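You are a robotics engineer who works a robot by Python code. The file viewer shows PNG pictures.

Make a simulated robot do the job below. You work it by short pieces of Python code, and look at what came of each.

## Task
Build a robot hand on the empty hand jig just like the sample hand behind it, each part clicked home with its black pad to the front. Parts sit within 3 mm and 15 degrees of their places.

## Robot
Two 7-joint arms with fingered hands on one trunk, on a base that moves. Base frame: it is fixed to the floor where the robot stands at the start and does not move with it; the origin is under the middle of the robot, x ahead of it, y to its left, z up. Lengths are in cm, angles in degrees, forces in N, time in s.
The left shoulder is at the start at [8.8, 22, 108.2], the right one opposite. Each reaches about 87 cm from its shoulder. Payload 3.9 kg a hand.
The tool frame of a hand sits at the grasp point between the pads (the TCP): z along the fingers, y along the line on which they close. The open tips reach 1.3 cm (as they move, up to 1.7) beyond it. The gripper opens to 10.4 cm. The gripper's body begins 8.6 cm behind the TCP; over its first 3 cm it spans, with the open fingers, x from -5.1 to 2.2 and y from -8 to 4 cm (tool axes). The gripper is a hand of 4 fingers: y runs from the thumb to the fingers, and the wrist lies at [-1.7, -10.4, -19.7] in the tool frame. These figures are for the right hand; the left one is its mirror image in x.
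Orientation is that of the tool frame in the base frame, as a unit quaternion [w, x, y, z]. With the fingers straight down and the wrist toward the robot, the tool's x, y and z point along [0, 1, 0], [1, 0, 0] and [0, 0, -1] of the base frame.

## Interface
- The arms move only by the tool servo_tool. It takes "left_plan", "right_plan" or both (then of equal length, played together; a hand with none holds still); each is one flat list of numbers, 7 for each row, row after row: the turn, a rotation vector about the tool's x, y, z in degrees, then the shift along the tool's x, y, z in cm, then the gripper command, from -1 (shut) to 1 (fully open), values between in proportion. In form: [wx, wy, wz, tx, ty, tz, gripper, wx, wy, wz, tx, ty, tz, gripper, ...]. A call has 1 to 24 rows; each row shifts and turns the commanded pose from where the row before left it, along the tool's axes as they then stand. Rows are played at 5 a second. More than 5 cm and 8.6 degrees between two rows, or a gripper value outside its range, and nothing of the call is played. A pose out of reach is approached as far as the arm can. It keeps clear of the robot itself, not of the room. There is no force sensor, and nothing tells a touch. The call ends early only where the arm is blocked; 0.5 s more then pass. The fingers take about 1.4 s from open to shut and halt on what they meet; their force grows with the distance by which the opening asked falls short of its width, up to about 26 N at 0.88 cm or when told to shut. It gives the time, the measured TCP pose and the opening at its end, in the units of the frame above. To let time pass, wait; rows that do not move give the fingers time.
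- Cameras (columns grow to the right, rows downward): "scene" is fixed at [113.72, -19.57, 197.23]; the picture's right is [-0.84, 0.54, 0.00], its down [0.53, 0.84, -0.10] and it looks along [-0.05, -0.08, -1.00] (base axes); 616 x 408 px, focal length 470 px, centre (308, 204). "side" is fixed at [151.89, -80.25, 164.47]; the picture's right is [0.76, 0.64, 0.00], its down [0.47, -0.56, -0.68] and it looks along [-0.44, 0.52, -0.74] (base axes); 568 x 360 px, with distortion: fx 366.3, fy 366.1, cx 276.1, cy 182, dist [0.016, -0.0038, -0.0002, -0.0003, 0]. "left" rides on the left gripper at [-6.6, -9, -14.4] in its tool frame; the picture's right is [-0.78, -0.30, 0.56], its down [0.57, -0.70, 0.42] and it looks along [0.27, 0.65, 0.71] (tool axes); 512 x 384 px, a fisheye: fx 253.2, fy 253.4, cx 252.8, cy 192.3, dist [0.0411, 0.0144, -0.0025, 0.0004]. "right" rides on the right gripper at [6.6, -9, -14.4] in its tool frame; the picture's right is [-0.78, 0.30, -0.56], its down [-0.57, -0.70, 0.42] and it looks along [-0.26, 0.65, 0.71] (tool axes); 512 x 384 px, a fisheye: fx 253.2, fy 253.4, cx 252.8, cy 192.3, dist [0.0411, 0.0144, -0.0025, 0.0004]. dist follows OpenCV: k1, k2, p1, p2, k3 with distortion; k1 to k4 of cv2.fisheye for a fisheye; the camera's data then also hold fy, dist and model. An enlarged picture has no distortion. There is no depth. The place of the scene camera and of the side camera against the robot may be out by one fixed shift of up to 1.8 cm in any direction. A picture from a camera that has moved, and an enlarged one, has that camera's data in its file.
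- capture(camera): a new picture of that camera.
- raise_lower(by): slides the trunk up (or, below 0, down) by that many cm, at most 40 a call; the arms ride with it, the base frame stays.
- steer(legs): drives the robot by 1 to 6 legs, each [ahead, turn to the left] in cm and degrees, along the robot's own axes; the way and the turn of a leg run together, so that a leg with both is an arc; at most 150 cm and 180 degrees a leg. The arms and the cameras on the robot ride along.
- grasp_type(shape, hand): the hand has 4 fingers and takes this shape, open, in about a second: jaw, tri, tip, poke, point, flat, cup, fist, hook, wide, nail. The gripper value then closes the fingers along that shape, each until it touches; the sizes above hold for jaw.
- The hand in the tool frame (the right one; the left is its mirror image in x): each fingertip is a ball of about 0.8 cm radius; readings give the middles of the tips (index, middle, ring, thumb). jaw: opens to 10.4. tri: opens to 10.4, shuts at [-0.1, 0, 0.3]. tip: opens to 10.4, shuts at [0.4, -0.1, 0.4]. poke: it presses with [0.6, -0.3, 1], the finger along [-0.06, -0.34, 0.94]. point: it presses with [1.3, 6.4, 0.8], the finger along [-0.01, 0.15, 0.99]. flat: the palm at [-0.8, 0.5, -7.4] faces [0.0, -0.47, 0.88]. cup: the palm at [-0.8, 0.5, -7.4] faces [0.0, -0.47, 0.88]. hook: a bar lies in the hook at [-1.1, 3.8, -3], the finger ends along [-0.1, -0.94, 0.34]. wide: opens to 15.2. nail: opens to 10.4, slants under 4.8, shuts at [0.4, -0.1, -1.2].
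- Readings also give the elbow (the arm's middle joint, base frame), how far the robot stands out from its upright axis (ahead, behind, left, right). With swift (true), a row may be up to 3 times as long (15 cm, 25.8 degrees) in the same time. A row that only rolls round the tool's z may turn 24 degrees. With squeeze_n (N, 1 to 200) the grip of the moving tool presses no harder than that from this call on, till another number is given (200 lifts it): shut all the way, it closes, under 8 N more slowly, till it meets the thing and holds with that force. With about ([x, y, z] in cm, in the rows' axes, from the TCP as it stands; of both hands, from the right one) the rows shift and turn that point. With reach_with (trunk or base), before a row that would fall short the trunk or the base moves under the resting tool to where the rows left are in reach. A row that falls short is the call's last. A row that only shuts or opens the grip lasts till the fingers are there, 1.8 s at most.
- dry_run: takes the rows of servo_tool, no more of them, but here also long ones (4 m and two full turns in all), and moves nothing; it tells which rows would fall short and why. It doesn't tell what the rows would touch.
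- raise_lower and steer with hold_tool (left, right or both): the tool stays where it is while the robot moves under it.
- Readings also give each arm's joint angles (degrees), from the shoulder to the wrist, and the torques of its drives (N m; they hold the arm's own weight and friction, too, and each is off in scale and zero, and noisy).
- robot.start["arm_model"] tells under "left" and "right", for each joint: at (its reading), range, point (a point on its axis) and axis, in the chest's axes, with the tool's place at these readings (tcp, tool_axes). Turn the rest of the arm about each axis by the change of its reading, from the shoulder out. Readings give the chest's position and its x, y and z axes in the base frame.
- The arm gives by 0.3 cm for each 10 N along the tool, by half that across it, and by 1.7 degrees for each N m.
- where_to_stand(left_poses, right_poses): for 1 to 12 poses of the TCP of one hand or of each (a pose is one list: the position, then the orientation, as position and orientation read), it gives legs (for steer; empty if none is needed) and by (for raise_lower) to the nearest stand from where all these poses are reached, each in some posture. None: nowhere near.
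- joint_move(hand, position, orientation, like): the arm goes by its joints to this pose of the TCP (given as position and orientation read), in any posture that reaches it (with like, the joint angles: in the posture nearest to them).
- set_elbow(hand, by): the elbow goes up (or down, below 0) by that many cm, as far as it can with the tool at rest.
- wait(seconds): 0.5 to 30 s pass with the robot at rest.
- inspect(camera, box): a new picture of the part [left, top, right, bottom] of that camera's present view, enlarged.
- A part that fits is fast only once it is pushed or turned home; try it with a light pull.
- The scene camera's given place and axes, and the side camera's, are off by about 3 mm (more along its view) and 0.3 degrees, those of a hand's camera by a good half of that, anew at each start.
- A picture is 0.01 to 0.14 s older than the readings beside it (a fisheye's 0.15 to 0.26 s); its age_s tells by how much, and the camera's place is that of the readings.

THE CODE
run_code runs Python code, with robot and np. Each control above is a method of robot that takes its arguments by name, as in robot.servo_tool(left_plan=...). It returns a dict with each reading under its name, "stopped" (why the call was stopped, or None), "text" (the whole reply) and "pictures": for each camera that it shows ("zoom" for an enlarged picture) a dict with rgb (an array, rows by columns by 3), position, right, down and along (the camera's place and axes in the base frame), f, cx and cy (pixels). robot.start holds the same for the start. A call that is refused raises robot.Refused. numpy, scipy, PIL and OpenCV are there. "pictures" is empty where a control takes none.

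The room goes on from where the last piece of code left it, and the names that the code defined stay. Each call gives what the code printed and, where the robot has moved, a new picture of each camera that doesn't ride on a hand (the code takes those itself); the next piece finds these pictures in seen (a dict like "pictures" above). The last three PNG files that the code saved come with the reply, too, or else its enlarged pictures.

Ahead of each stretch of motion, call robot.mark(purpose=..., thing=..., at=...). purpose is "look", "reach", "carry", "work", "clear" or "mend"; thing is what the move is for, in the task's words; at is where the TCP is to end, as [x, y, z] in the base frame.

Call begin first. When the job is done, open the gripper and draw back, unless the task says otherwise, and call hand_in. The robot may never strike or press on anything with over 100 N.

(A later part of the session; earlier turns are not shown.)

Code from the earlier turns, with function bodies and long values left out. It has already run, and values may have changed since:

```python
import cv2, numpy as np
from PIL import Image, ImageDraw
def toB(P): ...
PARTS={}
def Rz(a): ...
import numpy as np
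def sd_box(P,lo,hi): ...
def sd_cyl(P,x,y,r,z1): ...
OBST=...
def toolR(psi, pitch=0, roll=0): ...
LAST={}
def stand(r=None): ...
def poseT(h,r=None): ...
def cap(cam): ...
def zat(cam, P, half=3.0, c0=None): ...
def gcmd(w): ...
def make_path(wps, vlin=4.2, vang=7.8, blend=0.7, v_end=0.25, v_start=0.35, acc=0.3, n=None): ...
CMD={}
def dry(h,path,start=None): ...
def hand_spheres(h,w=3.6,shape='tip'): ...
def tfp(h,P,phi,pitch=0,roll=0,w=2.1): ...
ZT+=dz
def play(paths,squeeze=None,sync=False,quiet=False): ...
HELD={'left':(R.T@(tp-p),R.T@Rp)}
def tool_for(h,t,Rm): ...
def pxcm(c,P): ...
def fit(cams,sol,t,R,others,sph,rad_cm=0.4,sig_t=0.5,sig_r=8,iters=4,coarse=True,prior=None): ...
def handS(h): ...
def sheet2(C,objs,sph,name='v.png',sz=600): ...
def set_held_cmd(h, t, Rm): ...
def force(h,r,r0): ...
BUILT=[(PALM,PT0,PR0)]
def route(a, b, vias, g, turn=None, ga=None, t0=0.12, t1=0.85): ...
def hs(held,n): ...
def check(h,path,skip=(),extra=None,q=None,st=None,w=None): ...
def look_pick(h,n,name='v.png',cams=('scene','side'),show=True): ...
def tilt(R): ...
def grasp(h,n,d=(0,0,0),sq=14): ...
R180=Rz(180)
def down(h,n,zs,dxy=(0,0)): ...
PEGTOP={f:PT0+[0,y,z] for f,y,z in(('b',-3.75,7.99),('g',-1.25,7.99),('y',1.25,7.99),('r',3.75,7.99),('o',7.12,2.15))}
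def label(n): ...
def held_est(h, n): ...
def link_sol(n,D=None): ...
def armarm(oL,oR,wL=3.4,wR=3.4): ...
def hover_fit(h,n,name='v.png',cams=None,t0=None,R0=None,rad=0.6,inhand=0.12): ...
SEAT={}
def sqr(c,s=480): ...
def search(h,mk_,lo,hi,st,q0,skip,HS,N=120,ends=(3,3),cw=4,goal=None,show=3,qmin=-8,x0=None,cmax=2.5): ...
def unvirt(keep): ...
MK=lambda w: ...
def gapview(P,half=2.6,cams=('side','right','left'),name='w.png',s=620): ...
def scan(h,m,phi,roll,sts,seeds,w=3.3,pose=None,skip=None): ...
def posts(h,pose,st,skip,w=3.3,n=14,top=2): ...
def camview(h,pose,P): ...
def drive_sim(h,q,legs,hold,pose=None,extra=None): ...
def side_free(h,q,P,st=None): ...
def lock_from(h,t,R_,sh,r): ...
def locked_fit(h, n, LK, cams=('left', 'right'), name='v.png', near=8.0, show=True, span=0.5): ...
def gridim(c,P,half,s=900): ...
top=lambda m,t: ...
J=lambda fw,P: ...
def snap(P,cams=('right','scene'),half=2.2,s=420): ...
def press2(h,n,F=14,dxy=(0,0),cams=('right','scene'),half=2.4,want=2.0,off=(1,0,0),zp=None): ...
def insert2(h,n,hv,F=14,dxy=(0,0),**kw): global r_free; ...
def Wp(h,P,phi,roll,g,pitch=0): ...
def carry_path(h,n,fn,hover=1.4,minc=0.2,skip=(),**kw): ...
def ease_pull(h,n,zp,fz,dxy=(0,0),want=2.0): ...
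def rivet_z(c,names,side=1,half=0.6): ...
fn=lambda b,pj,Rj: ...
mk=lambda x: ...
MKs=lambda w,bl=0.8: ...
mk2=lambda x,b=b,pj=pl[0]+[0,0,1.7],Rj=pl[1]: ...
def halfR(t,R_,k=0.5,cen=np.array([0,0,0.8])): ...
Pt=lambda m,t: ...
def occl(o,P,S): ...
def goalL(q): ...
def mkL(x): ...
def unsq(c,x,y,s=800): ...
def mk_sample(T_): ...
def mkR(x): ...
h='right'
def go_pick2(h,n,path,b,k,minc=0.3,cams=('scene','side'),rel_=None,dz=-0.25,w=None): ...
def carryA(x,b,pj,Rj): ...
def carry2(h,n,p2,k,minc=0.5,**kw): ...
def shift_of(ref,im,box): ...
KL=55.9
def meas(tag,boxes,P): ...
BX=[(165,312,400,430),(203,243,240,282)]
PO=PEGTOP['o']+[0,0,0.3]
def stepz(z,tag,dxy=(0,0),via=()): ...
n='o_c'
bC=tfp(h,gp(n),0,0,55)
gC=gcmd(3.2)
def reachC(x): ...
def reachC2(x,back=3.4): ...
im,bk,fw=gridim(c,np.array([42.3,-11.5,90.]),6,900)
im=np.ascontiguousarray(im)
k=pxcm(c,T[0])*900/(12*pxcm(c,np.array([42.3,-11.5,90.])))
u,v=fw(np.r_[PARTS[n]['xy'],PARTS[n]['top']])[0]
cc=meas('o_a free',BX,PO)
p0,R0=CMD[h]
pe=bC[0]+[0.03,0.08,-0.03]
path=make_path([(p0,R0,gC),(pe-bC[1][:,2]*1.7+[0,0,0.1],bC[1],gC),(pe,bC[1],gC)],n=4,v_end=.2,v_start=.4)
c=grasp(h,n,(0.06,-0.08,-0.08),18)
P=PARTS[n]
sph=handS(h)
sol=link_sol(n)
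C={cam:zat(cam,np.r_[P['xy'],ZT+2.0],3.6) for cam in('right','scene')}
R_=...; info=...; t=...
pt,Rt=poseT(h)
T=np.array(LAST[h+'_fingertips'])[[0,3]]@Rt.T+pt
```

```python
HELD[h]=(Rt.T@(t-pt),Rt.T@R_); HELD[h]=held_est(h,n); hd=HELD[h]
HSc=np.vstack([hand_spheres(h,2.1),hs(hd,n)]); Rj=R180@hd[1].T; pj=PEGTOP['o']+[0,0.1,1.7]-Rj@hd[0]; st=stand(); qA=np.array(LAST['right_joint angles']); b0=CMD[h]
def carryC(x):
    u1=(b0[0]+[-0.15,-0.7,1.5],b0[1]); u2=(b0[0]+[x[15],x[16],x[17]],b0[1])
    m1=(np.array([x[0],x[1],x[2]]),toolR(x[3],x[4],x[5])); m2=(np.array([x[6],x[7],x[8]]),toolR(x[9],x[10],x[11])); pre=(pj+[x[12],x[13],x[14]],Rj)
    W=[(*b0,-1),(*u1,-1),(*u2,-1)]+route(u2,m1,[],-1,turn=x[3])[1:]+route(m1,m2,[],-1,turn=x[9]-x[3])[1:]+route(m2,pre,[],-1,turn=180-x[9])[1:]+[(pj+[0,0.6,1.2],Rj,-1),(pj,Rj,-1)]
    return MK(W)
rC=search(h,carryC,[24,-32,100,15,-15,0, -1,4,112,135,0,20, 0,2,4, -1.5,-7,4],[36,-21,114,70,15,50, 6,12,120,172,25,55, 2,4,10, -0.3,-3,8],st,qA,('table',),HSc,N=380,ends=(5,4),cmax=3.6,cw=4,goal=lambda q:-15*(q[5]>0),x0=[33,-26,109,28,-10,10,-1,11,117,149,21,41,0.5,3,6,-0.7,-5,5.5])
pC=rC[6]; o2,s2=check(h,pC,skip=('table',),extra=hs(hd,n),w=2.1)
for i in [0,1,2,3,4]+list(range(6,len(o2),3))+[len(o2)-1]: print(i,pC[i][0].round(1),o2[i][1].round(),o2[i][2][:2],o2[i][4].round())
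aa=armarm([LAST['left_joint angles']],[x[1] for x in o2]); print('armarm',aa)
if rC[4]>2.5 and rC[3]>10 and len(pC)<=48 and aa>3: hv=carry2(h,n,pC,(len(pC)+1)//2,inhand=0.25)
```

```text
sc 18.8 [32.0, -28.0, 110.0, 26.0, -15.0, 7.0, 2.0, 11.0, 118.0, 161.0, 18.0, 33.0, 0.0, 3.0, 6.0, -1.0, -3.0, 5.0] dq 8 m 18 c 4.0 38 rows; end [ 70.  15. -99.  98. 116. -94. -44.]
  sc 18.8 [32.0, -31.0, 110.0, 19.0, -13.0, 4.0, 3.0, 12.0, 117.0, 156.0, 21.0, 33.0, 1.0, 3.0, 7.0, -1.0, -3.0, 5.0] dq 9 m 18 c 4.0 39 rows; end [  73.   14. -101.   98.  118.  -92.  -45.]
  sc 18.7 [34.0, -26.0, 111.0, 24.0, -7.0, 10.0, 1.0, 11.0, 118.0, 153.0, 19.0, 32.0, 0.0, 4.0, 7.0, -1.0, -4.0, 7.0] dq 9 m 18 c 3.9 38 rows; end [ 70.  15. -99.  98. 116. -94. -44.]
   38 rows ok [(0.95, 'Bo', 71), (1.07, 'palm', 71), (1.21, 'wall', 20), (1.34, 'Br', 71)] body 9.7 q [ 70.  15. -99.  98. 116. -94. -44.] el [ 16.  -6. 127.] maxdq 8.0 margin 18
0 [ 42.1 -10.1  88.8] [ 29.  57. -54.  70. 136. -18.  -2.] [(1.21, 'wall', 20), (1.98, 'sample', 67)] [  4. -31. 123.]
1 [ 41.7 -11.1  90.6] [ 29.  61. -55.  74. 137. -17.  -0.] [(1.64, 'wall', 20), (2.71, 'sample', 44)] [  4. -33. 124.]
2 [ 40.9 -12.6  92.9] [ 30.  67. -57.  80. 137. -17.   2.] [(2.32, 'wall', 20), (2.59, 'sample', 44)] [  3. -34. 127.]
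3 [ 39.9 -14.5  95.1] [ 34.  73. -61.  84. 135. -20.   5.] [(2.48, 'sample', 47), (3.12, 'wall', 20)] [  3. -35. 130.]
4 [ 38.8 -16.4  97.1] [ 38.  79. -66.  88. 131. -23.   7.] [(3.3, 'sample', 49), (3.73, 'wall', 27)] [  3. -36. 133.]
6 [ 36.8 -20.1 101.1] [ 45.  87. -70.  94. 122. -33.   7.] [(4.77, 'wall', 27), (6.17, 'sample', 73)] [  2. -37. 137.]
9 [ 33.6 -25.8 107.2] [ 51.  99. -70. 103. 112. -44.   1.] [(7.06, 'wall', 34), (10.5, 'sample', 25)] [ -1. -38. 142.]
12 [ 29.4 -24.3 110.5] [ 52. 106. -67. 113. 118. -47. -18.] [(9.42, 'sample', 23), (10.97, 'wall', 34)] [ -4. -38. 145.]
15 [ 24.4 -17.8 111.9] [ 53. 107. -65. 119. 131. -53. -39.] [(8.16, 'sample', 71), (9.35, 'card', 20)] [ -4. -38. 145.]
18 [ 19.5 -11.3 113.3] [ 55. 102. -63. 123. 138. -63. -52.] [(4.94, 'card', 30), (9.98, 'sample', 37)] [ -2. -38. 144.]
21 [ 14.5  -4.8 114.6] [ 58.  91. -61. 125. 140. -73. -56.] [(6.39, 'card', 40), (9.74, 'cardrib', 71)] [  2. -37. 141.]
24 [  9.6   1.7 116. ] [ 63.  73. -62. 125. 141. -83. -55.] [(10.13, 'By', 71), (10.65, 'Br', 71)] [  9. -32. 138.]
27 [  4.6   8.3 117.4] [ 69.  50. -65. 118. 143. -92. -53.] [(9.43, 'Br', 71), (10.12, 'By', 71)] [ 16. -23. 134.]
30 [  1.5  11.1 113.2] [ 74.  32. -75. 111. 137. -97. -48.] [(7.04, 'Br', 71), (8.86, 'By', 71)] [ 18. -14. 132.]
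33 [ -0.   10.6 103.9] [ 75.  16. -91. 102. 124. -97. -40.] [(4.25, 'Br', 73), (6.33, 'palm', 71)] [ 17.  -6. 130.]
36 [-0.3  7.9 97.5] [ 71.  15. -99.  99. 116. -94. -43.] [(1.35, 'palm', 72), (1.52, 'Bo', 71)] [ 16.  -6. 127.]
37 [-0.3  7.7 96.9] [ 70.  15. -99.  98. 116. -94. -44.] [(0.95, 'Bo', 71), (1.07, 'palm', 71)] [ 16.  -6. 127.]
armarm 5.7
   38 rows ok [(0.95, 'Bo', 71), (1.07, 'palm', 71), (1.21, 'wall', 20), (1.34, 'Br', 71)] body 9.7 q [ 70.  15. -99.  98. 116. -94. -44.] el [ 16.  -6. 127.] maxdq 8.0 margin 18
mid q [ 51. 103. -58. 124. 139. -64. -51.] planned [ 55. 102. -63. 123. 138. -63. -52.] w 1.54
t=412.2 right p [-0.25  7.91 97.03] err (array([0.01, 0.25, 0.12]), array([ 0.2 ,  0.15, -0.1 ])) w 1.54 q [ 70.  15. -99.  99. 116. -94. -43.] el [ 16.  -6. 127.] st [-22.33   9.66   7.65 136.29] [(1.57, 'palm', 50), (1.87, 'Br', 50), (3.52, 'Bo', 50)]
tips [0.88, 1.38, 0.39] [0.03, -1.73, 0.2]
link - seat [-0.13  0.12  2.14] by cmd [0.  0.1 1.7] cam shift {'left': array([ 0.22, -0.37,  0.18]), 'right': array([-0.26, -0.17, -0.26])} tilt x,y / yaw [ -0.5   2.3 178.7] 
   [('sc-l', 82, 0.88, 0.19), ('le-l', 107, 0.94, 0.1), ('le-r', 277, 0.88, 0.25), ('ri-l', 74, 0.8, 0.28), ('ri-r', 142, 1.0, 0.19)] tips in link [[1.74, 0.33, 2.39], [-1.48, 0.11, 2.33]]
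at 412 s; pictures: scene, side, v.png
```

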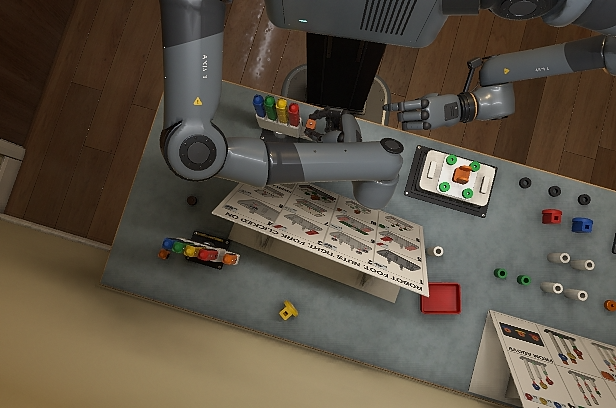

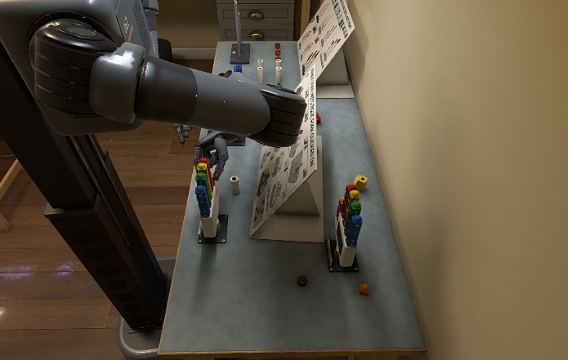

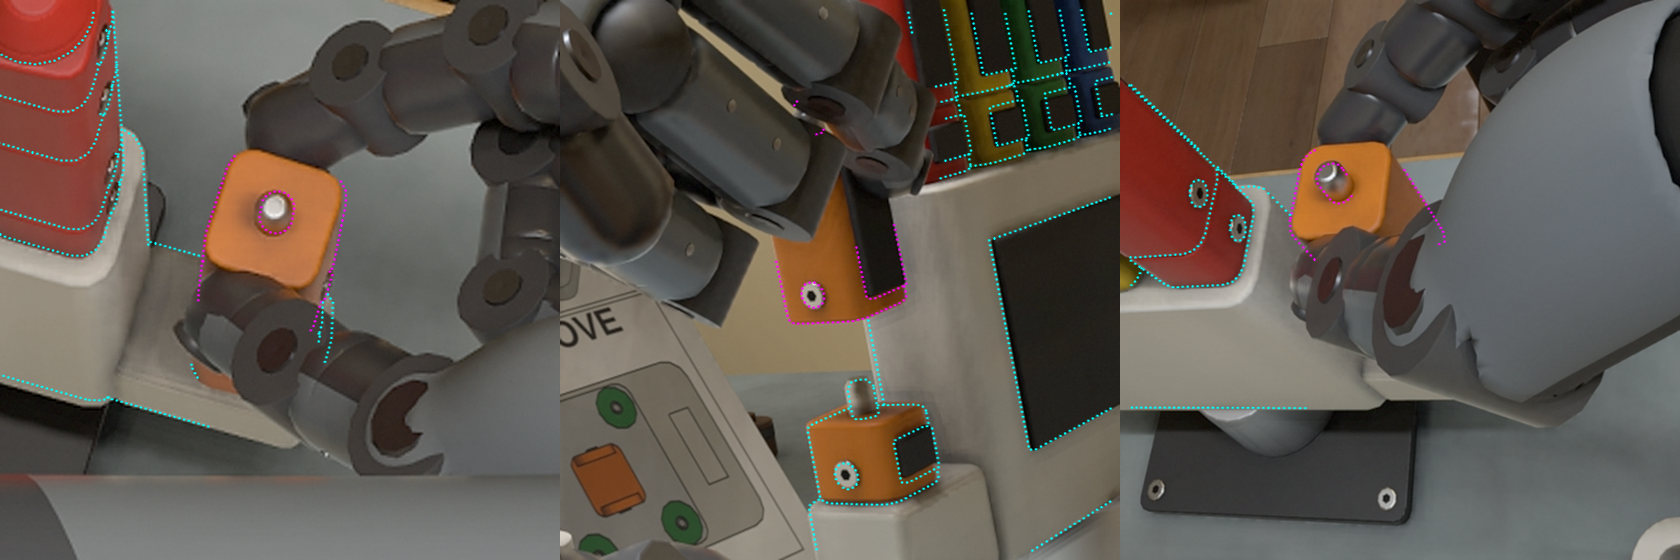

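```python
set_held_cmd(h,*halfR(*hv,k=0.7)); robot.mark(purpose='carry',thing=label(n),at=list(toB(tool_for(h,PEGTOP['o'],R180)[0])))
r=down(h,n,[1.6,1.2,0.92]); print((poseT(h)[0]-CMD[h][0]).round(2))
hv=hover_fit(h,n,t0=PEGTOP['o']+[0,0,0.92],R0=R180,rad=0.4,inhand=0.25,cams=('left','right','scene'))
```

```text
[-0.1  0.2  0.3]
link - seat [-0.12  0.03  0.93] by cmd [0.   0.   0.92] cam shift {'left': array([ 0.27, -0.52,  0.14]), 'right': array([0.06, 0.01, 0.37])} tilt x,y / yaw [  2.6   0.4 181.6] 
   [('le-l', 104, 0.97, 0.11), ('le-r', 269, 0.88, 0.18), ('ri-l', 67, 0.94, 0.11), ('ri-r', 143, 0.9, 0.2), ('sc-l', 80, 0.94, 0.13)] tips in link [[1.56, 0.17, 3.12], [-1.54, -0.08, 3.13]]
at 413 s; pictures: scene, side, v.png
```

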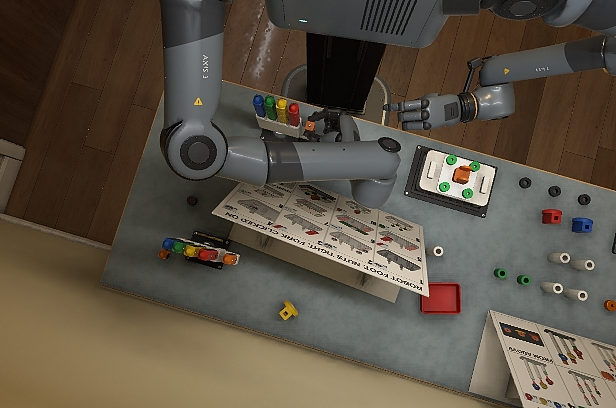

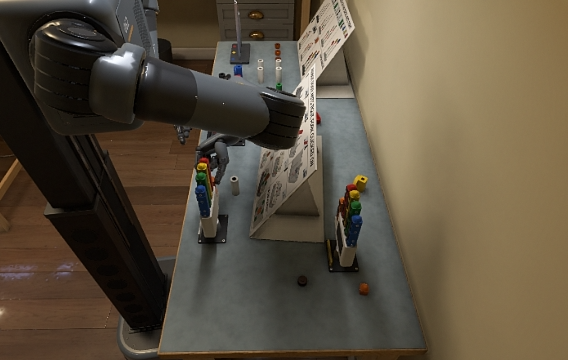

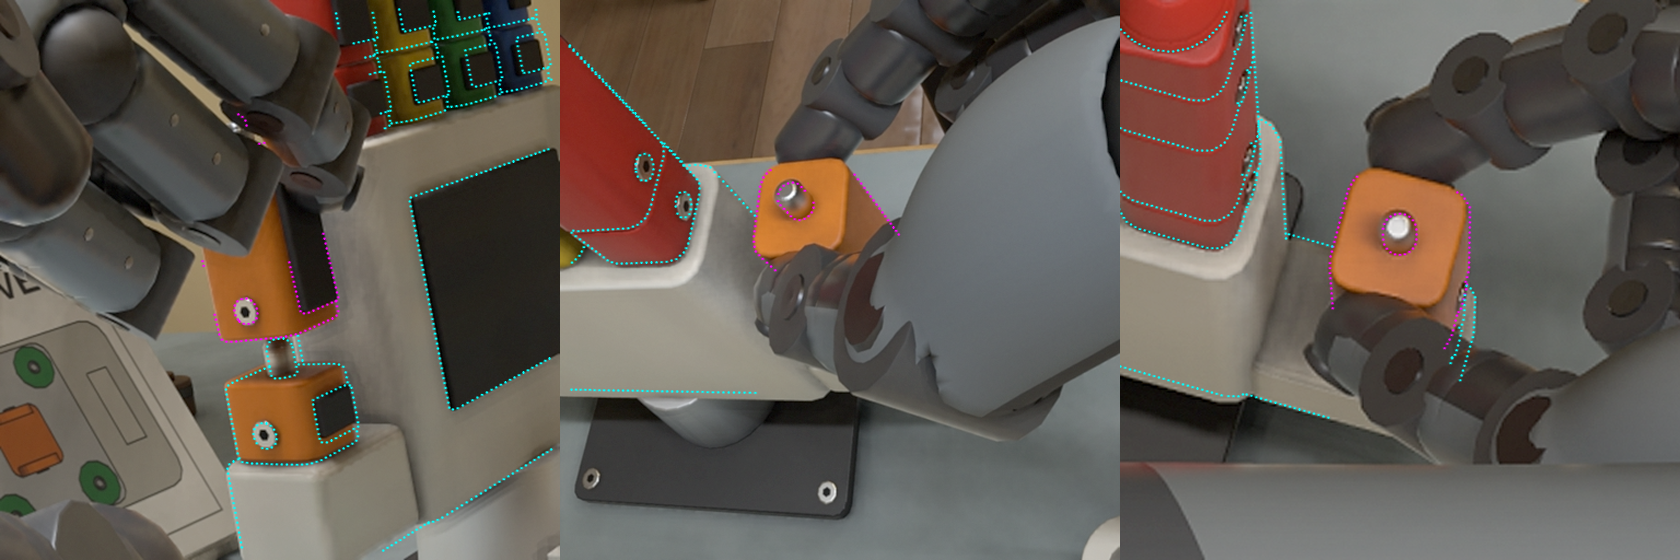

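```python
t_,Rh=halfR(PEGTOP['o']+np.array([-0.11,0.03,0.93]),hv[1],k=0.4,cen=np.array([0,0,0.1]))
set_held_cmd(h,t_,Rh); r_free=LAST
robot.mark(purpose='work',thing=label(n),at=list(toB(tool_for(h,PEGTOP['o'],R180)[0])))
r=down(h,n,[0.8,0.6,0.4,0.25]); fz=force(h,r,r_free); print('on peg',fz,(poseT(h)[0]-CMD[h][0]).round(2))
PO=PEGTOP['o']+[0,0,0.2]; c0L=cap('left')
def rivs(tag,names):
    c=zat('left',PO,2.8,c0L); c['position']=c['position']+np.array([0.3,-0.55,0.12]); z=rivet_z(c,names,1,0.55); print(tag,'rivets (dX,dz)',z.tolist(),'diff',(z[-1]-z[-2]).round(3)); return c
c1=rivs('on peg',['o_a','o_c']); ims=[sqr(c1,620)]
if fz[2]>-4.5:
    r=down(h,n,[0.0,-0.25,-0.5,-0.7]); fz=force(h,r,r_free); print('pressed',fz,(poseT(h)[0]-CMD[h][0]).round(2),r[h+'_fingertips'][0],r[h+'_fingertips'][3])
    c2=rivs('pressed',['o_a','o_c']); ims.append(sqr(c2,620))
ims.append(sqr(zat('right',PEGTOP['o']+[0,0,3],3.5),620)); Image.fromarray(np.hstack(ims)).save('w.png')
```

```text
on peg [0.2 0.4 0. ] [0.04 0.26 0.13]
on peg rivets (dX,dz) [[-0.031, 0.002], [0.036, 0.166]] diff [0.07 0.16]
pressed [ 1.1  0.4 -4.2] [-0.11  0.14  0.37] [0.83, 1.02, 0.21] [-0.17, -1.41, 0.2]
pressed rivets (dX,dz) [[-0.072, 0.011], [-0.034, 0.056]] diff [0.04 0.04]
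at 417 s; pictures: scene, side, w.png
```

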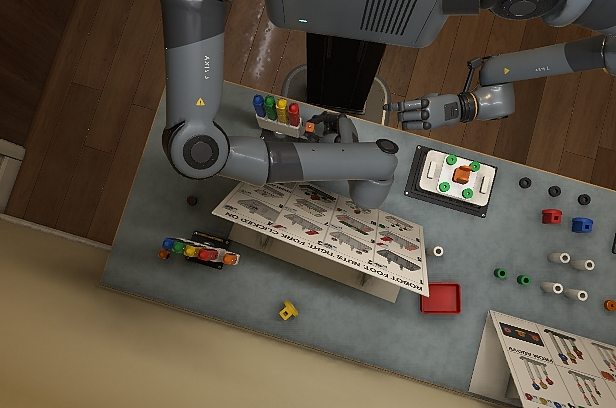

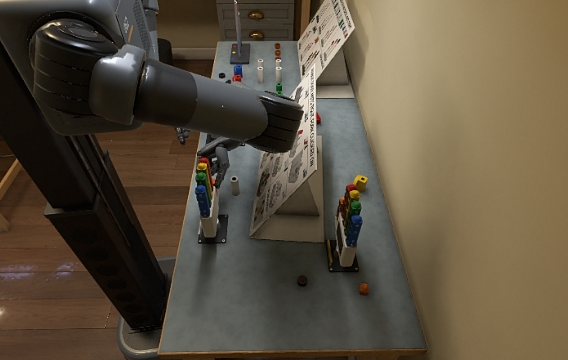

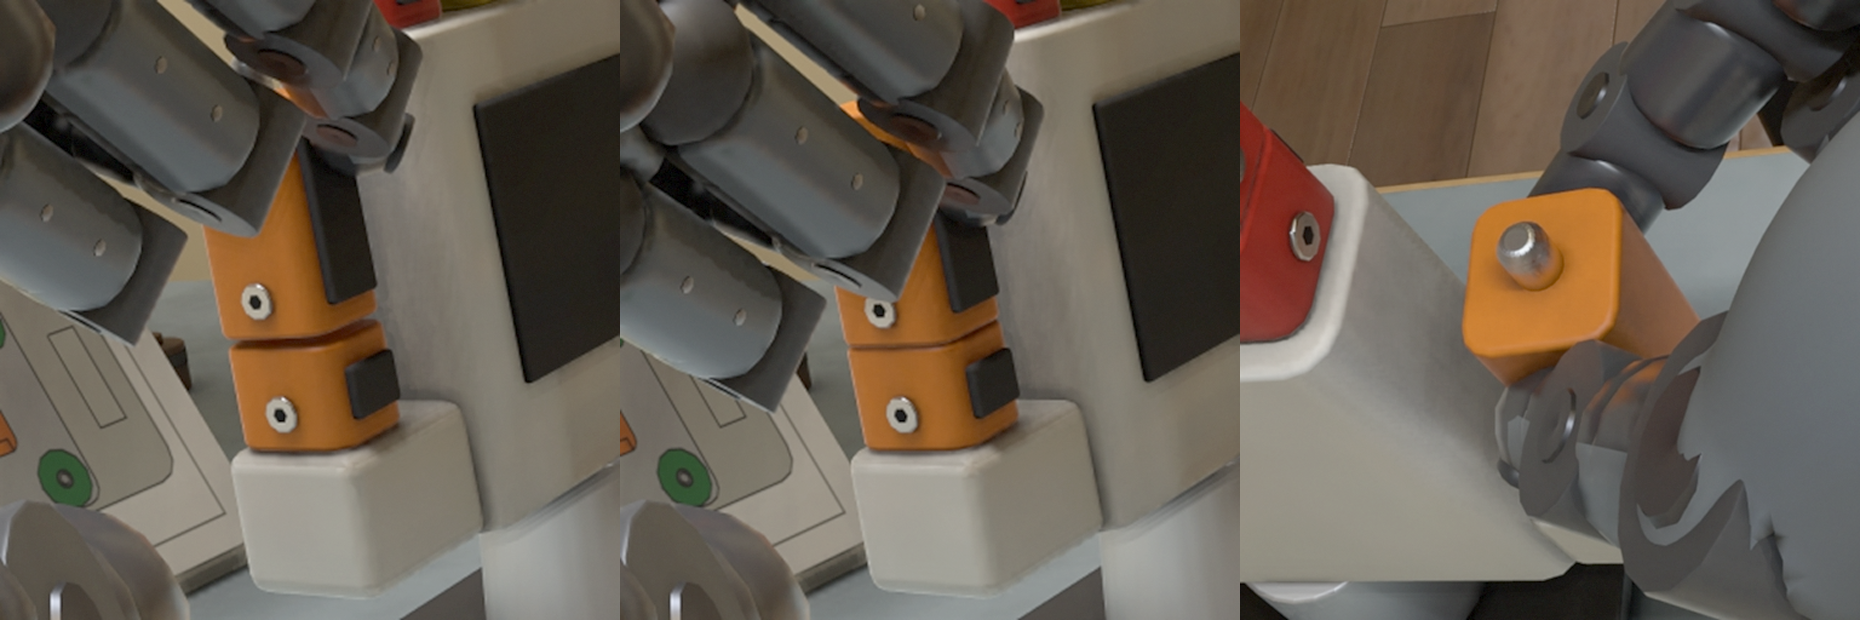

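```python
pt,Rt=poseT(h); T=np.array(LAST[h+'_fingertips'])@Rt.T+pt; print('tips rel. seat',(T-PEGTOP['o']).round(2),'w',LAST[h+'_gripper_width'])
Pc=PEGTOP['o']+[0,0,2.4]; c=zat('scene',Pc,3.6); im,bk,fw=gridim(c,Pc,3.4,800); im=np.ascontiguousarray(im); k=800/6.8
for p in T[[0,3]]:
    u,v=fw(p)[0]; cv2.circle(im,(int(u),int(v)),int(0.8*k),(255,0,255),1)
Image.fromarray(np.hstack([im,sqr(zat('left',Pc,2.4),800)])).save('w.png')
print(robot.capture(camera='left')['text'][:1500])
```

```text
tips rel. seat [[-1.18 -0.13  2.3 ]
 [ 0.56  5.52  4.44]
 [ 1.26  7.17  3.44]
 [ 1.42  0.06  1.95]] w 1.57
taken
at 424 s; pictures: w.png
```

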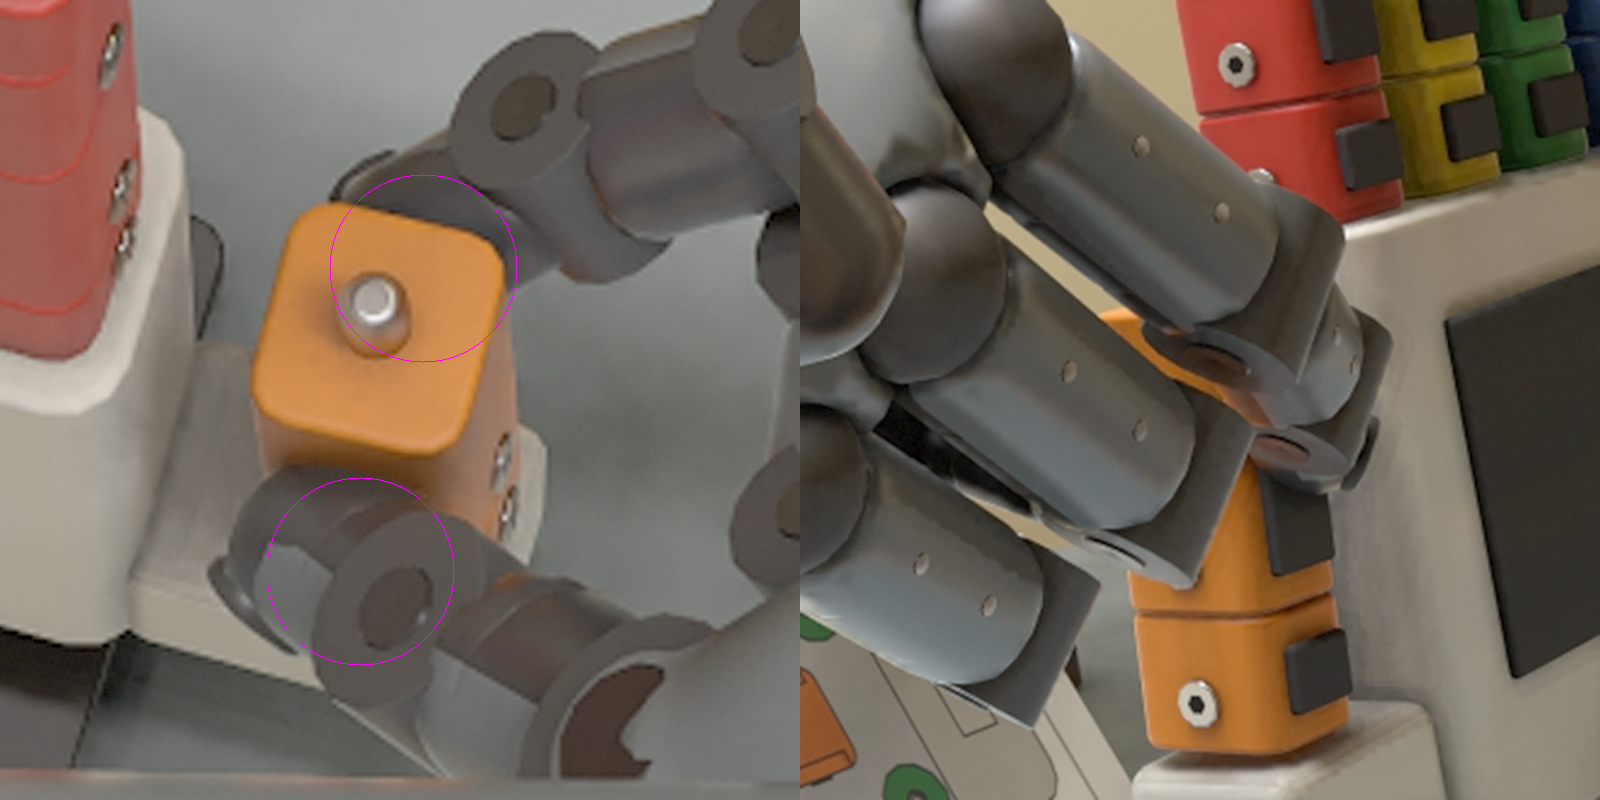

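```python
r=play({h:[(*tool_for(h,PEGTOP['o']+[0,0,z],R180),-1) for z in (-0.85,-1.02)]},squeeze=24,quiet=True)
fz=force(h,r,r_free); print('pressed',fz,(poseT(h)[0]-CMD[h][0]).round(2),r[h+'_fingertips'][0],r[h+'_fingertips'][3],r[h+'_gripper_width'])
def line_img(P): 
    c=zat('left',P,2.4,c0L); return c
cref=c1; c3=zat('left',PO,2.8,c0L)
Image.fromarray(np.hstack([sqr(c1,620),sqr(c2,620),sqr(c3,620)])).save('w.png')
```

```text
pressed [-0.7  0.3 -0.9] [-0.17  0.19  0.26] [0.77, 1.2, 0.39] [0.22, -1.46, 0.16] 1.3
at 430 s; pictures: scene, side, w.png
```

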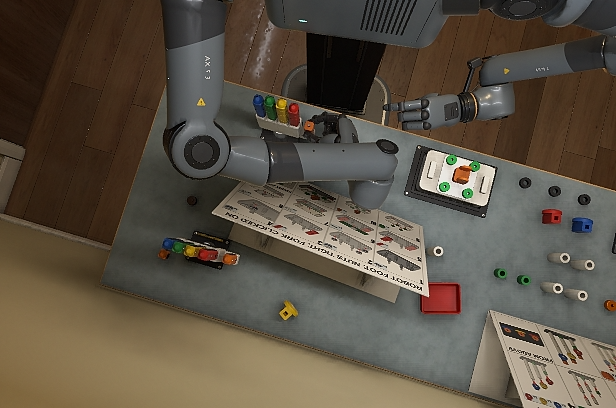

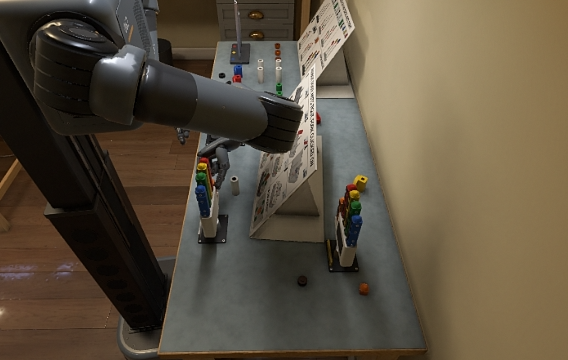

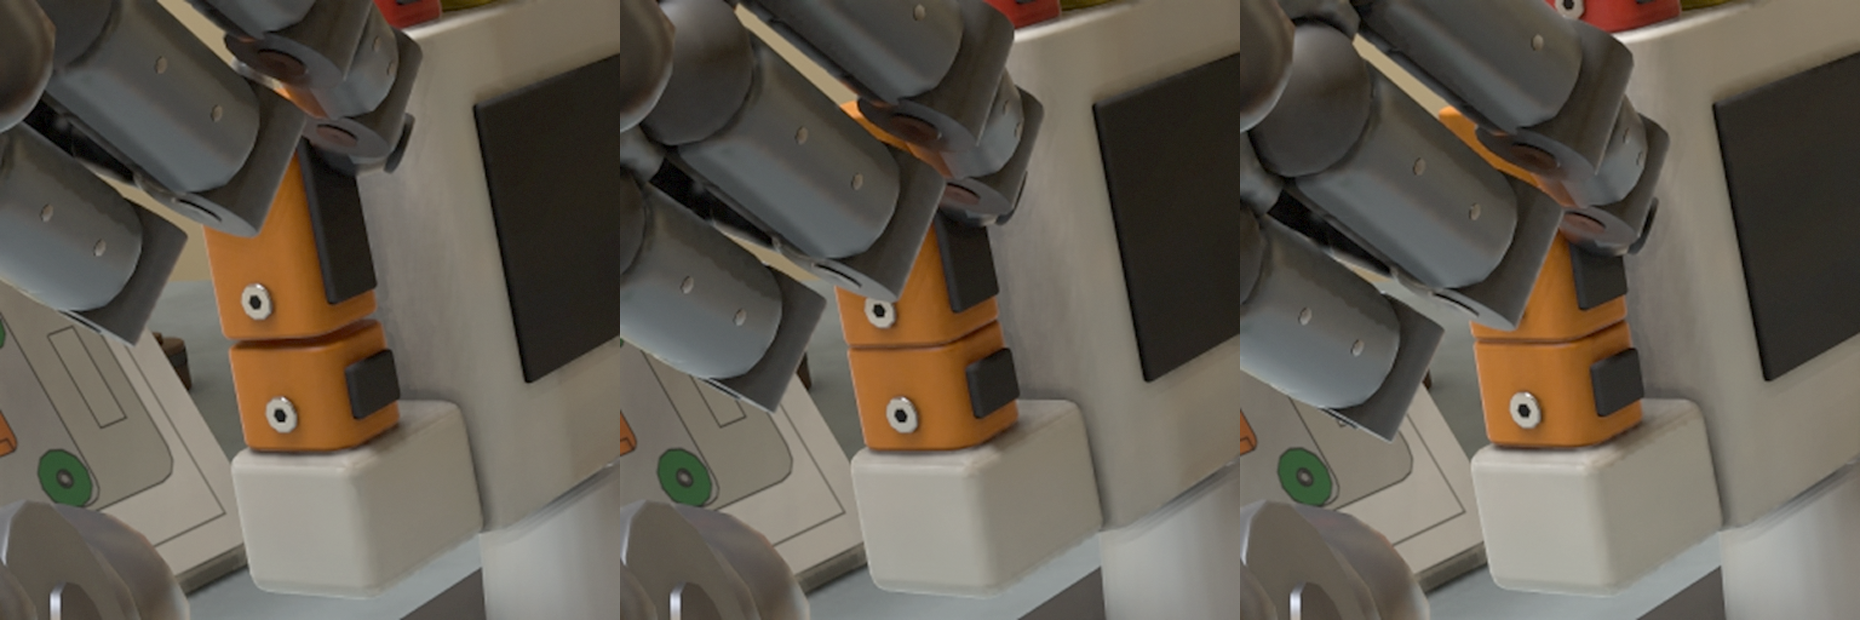

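```python
ims=[]
for i in range(3):
    c=zat('left',PO,2.8,c0L); ims.append(sqr(c,620))
    s=[shift_of(c2['rgb'],c['rgb'],b) for b in [(190,385,400,490),(212,322,252,362),(282,285,335,350)]]
    print(c['raw'].get('age_s'),[((x[0]-s[0][0])*[1,-1]/KL).round(3).tolist() for x in s[1:]],s[0][0].round(1))
Pc=PEGTOP['o']+[0,0,2.4]
Image.fromarray(np.hstack(ims)).save('w.png'); Image.fromarray(np.hstack([sqr(zat('scene',Pc,3.4),800),sqr(zat('right',Pc,3.4),800)])).save('v.png')
print(c2['rgb'].shape)
```

```text
0.214 [[0.0, 0.229], [0.047, 0.09]] [ 0.2 -0.2]
0.21 [[-0.009, 0.227], [0.04, 0.089]] [ 0.2 -0.2]
0.232 [[0.011, 0.237], [0.052, 0.099]] [ 0.2 -0.2]
(512, 512, 3)
at 438 s; pictures: w.png, v.png
```

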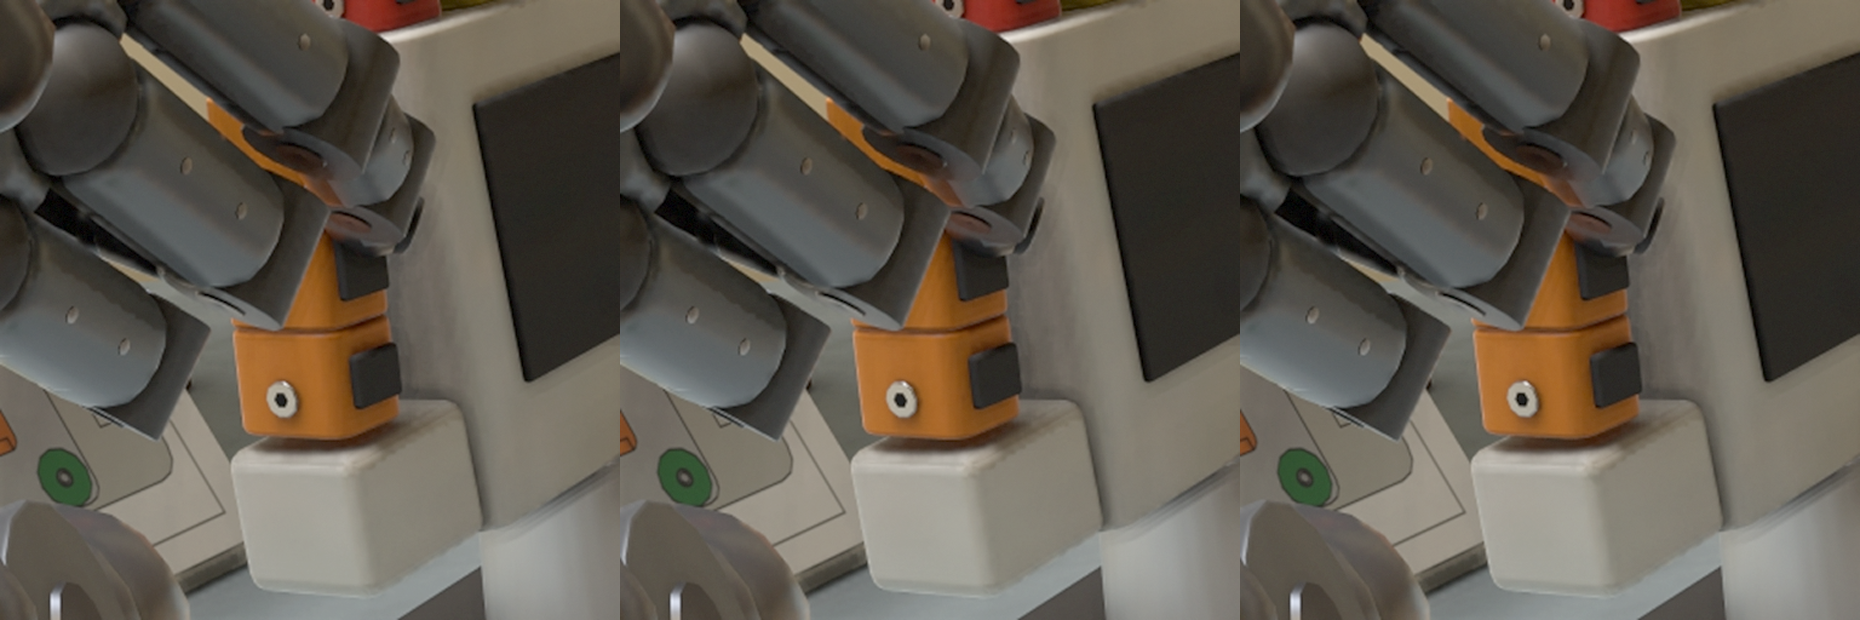

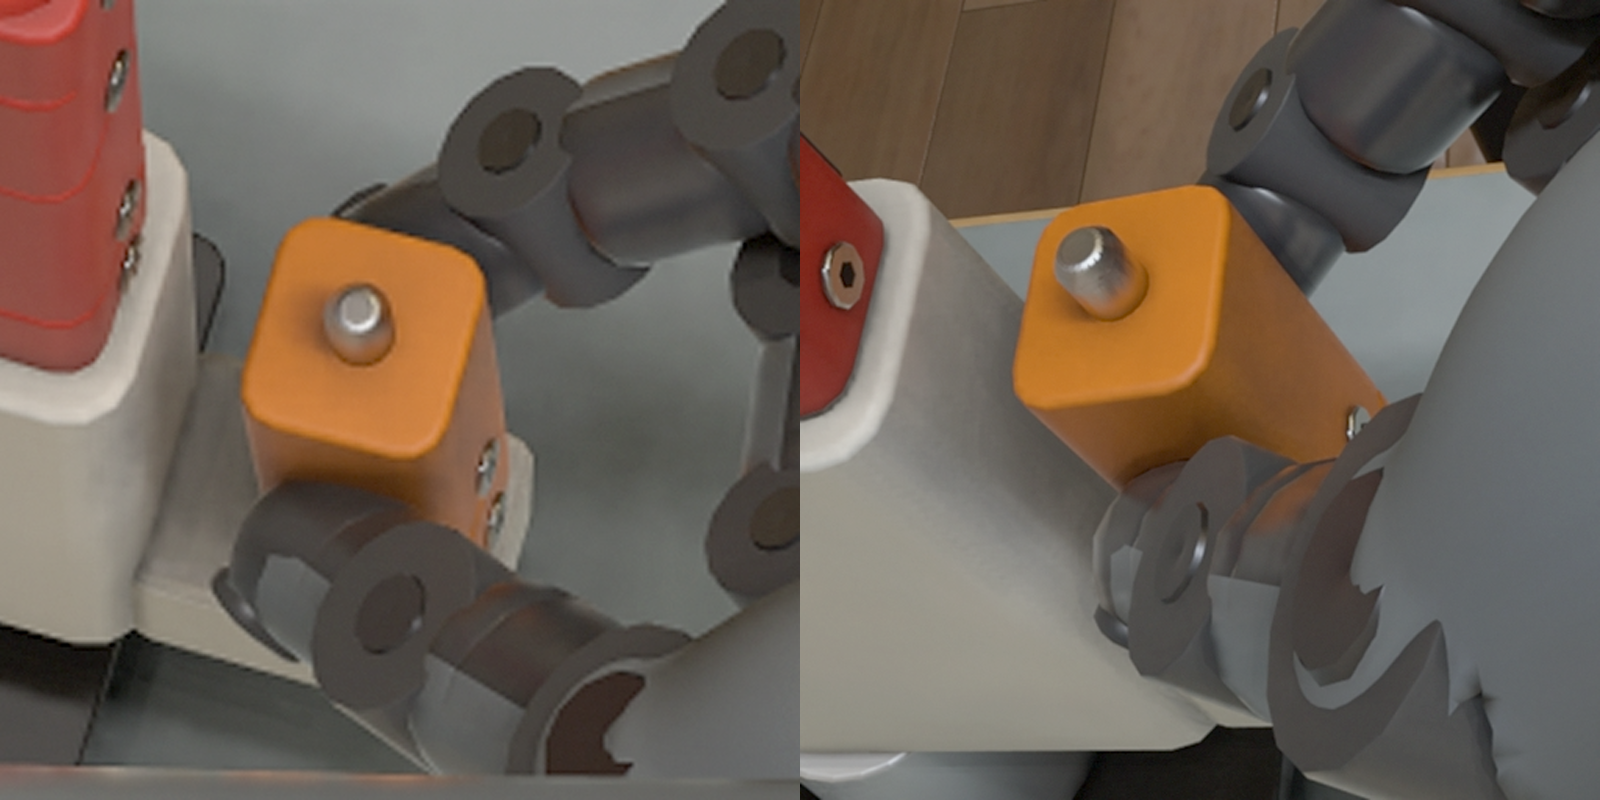

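```python
p,R=CMD[h]; robot.mark(purpose='mend',thing=label(n),at=list(toB(p)))
r=play({h:[(p,R,gcmd(3.3))]},squeeze=14,quiet=True); print(r[h+'_gripper_width'],r[h+'_fingertips'][0],r[h+'_fingertips'][3])
c=zat('left',PO,2.8,c0L); s=[shift_of(c2['rgb'],c['rgb'],b) for b in [(190,385,400,490),(212,322,252,362),(282,285,335,350)]]
print([((x[0]-s[0][0])*[1,-1]/KL).round(3).tolist() for x in s[1:]],s[0][0].round(1))
Pc=PEGTOP['o']+[0,0,2.4]
Image.fromarray(np.hstack([sqr(c,620),sqr(zat('scene',Pc,3.4),620),sqr(zat('right',Pc,3.4),620)])).save('w.png')
```

```text
3.43 [0.89, 2.38, 0.42] [0.05, -2.62, 0.36]
[[-0.1, 0.124], [-0.066, 0.093]] [-0.4 -0.1]
at 440 s; pictures: scene, side, w.png
```

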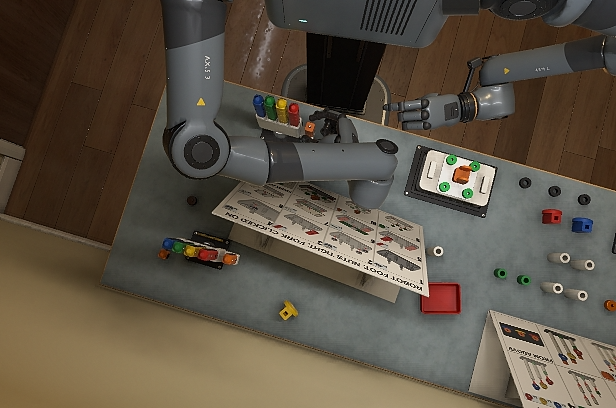

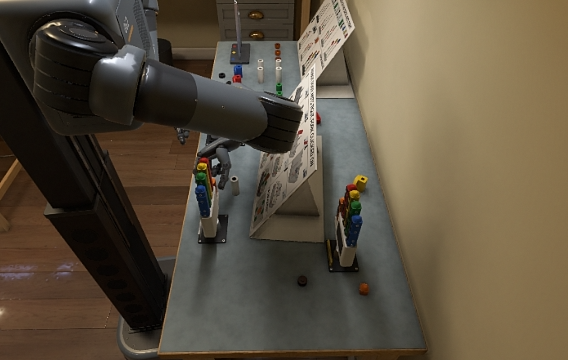

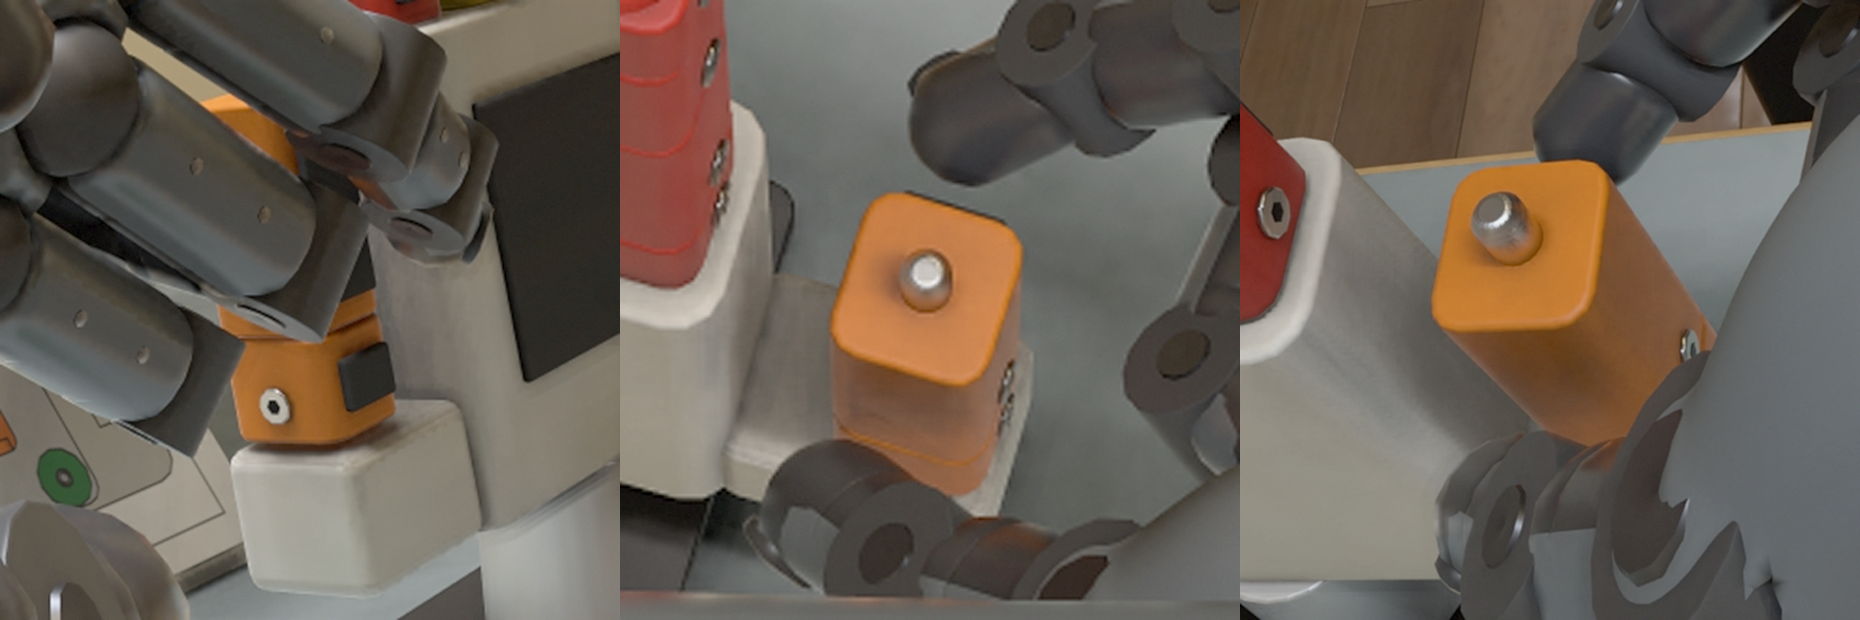

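```python
S0=SEAT['o_c'].copy(); sph=handS(h)
C={cam:zat(cam,S0+[0,0,2.2],3.6) for cam in('scene',)}
t,R_,info=fit(list(C.values()),link_sol('o_c'),S0+[0,0,0.13],R180,BUILT,sph,rad_cm=0.35,prior=lambda t,R:np.r_[(t-S0-[0,0,0.13])/[0.15,0.15,0.03],R[0,2]/0.06,R[1,2]/0.06])
print('o_c top',(t+R_@[0,0,3.64]-S0).round(2),tilt(R_),info)
a=CMD[h]; TOPC=S0+[0,0,3.64]
def vpose(z,dxy=(0,0),roll=22): return tfp(h,TOPC+[dxy[0],dxy[1],z],180,0,roll,w=1.1)
g3=gcmd(3.3); g1=gcmd(0.72)
m=tfp(h,TOPC+[0,0.1,0.2],180,0,42); u=vpose(1.75)
path=make_path([(a[0],a[1],g3),(m[0],m[1],g3),(u[0],u[1],g3)],blend=0.8,v_end=.3,v_start=.35)
path=path+[(*vpose(1.7),g1),(*vpose(1.55),g1),(*vpose(1.4),g1)]
keep=dict(OBST); OBST['oc']=lambda P:np.minimum(sd_box(P,S0+[-1.1,-1,0],S0+[1,1,3.8]),sd_cyl(P,S0[0],S0[1],0.3,S0[2]+4.4))
o,s=check(h,path,w=None); print([ (x[2][0]) for x in o]); OBST.pop('oc')
o,s=check(h,path+[(*vpose(0.0),g1)],w=1.0)
if s[0]=='ok' and dry(h,path,CMD[h]):
    robot.mark(purpose='mend',thing=label(n),at=list(toB(vpose(0.6)[0])))
    r=play({h:path},squeeze=20); print(r[h+'_fingertips'])
    pt,Rt=poseT(h); T=np.array(LAST[h+'_fingertips'])@Rt.T+pt; print('tips rel top',(T[[0,3]]-TOPC).round(2))
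    Pc=TOPC+[0,0,0.6]; Cc=gapview(Pc,2.6,('left','scene','right'),'w.png',620)
```

```text
o_c top [-0.02  0.03  3.77] [ -1.9  -0.  181. ] [(('scene', 178, 0.72), 0.14)]
   10 rows ok [(0.52, 'oc', 26), (1.29, 'palm', 50), (1.43, 'Bo', 26), (1.53, 'Br', 50)] body 12.9 q [ 68.  40. -94. 127. 101. -71. -54.] el [ 16. -19. 130.] maxdq 7.0 margin 17
[(0.52, 'oc', 26), (0.57, 'oc', 26), (0.62, 'oc', 26), (0.73, 'oc', 26), (0.94, 'oc', 26), (1.13, 'oc', 26), (1.24, 'oc', 26), (0.88, 'oc', 26), (0.76, 'oc', 26), (0.64, 'oc', 26)]
   11 rows ok [(0.87, 'Bo', 50), (0.99, 'palm', 26), (1.27, 'Br', 26), (3.27, 'tube1', 40)] body 12.9 q [ 67.  39. -96. 125. 100. -71. -54.] el [ 16. -18. 129.] maxdq 7.0 margin 17
t=443.4 right p [-0.23  7.76 97.77] err (array([-0.07,  0.06,  0.13]), array([ 0.06, -0.1 , -0.03])) w 0.64 q [ 68.  40. -94. 127. 101. -72. -53.] el [ 16. -19. 130.] st [-22.3    9.74   7.65 136.2 ] [(1.59, 'palm', 50), (1.78, 'Br', 50), (3.95, 'Bo', 26)]
[[0.81, 1.06, 0.36], [-1.03, -0.2, -4.55], [-3.04, -0.63, -5.41], [0.06, -1.3, 0.43]]
tips rel top [[-1.33  0.01  1.52]
 [ 1.14 -0.08  1.37]]
at 443 s; pictures: scene, side, w.png
```

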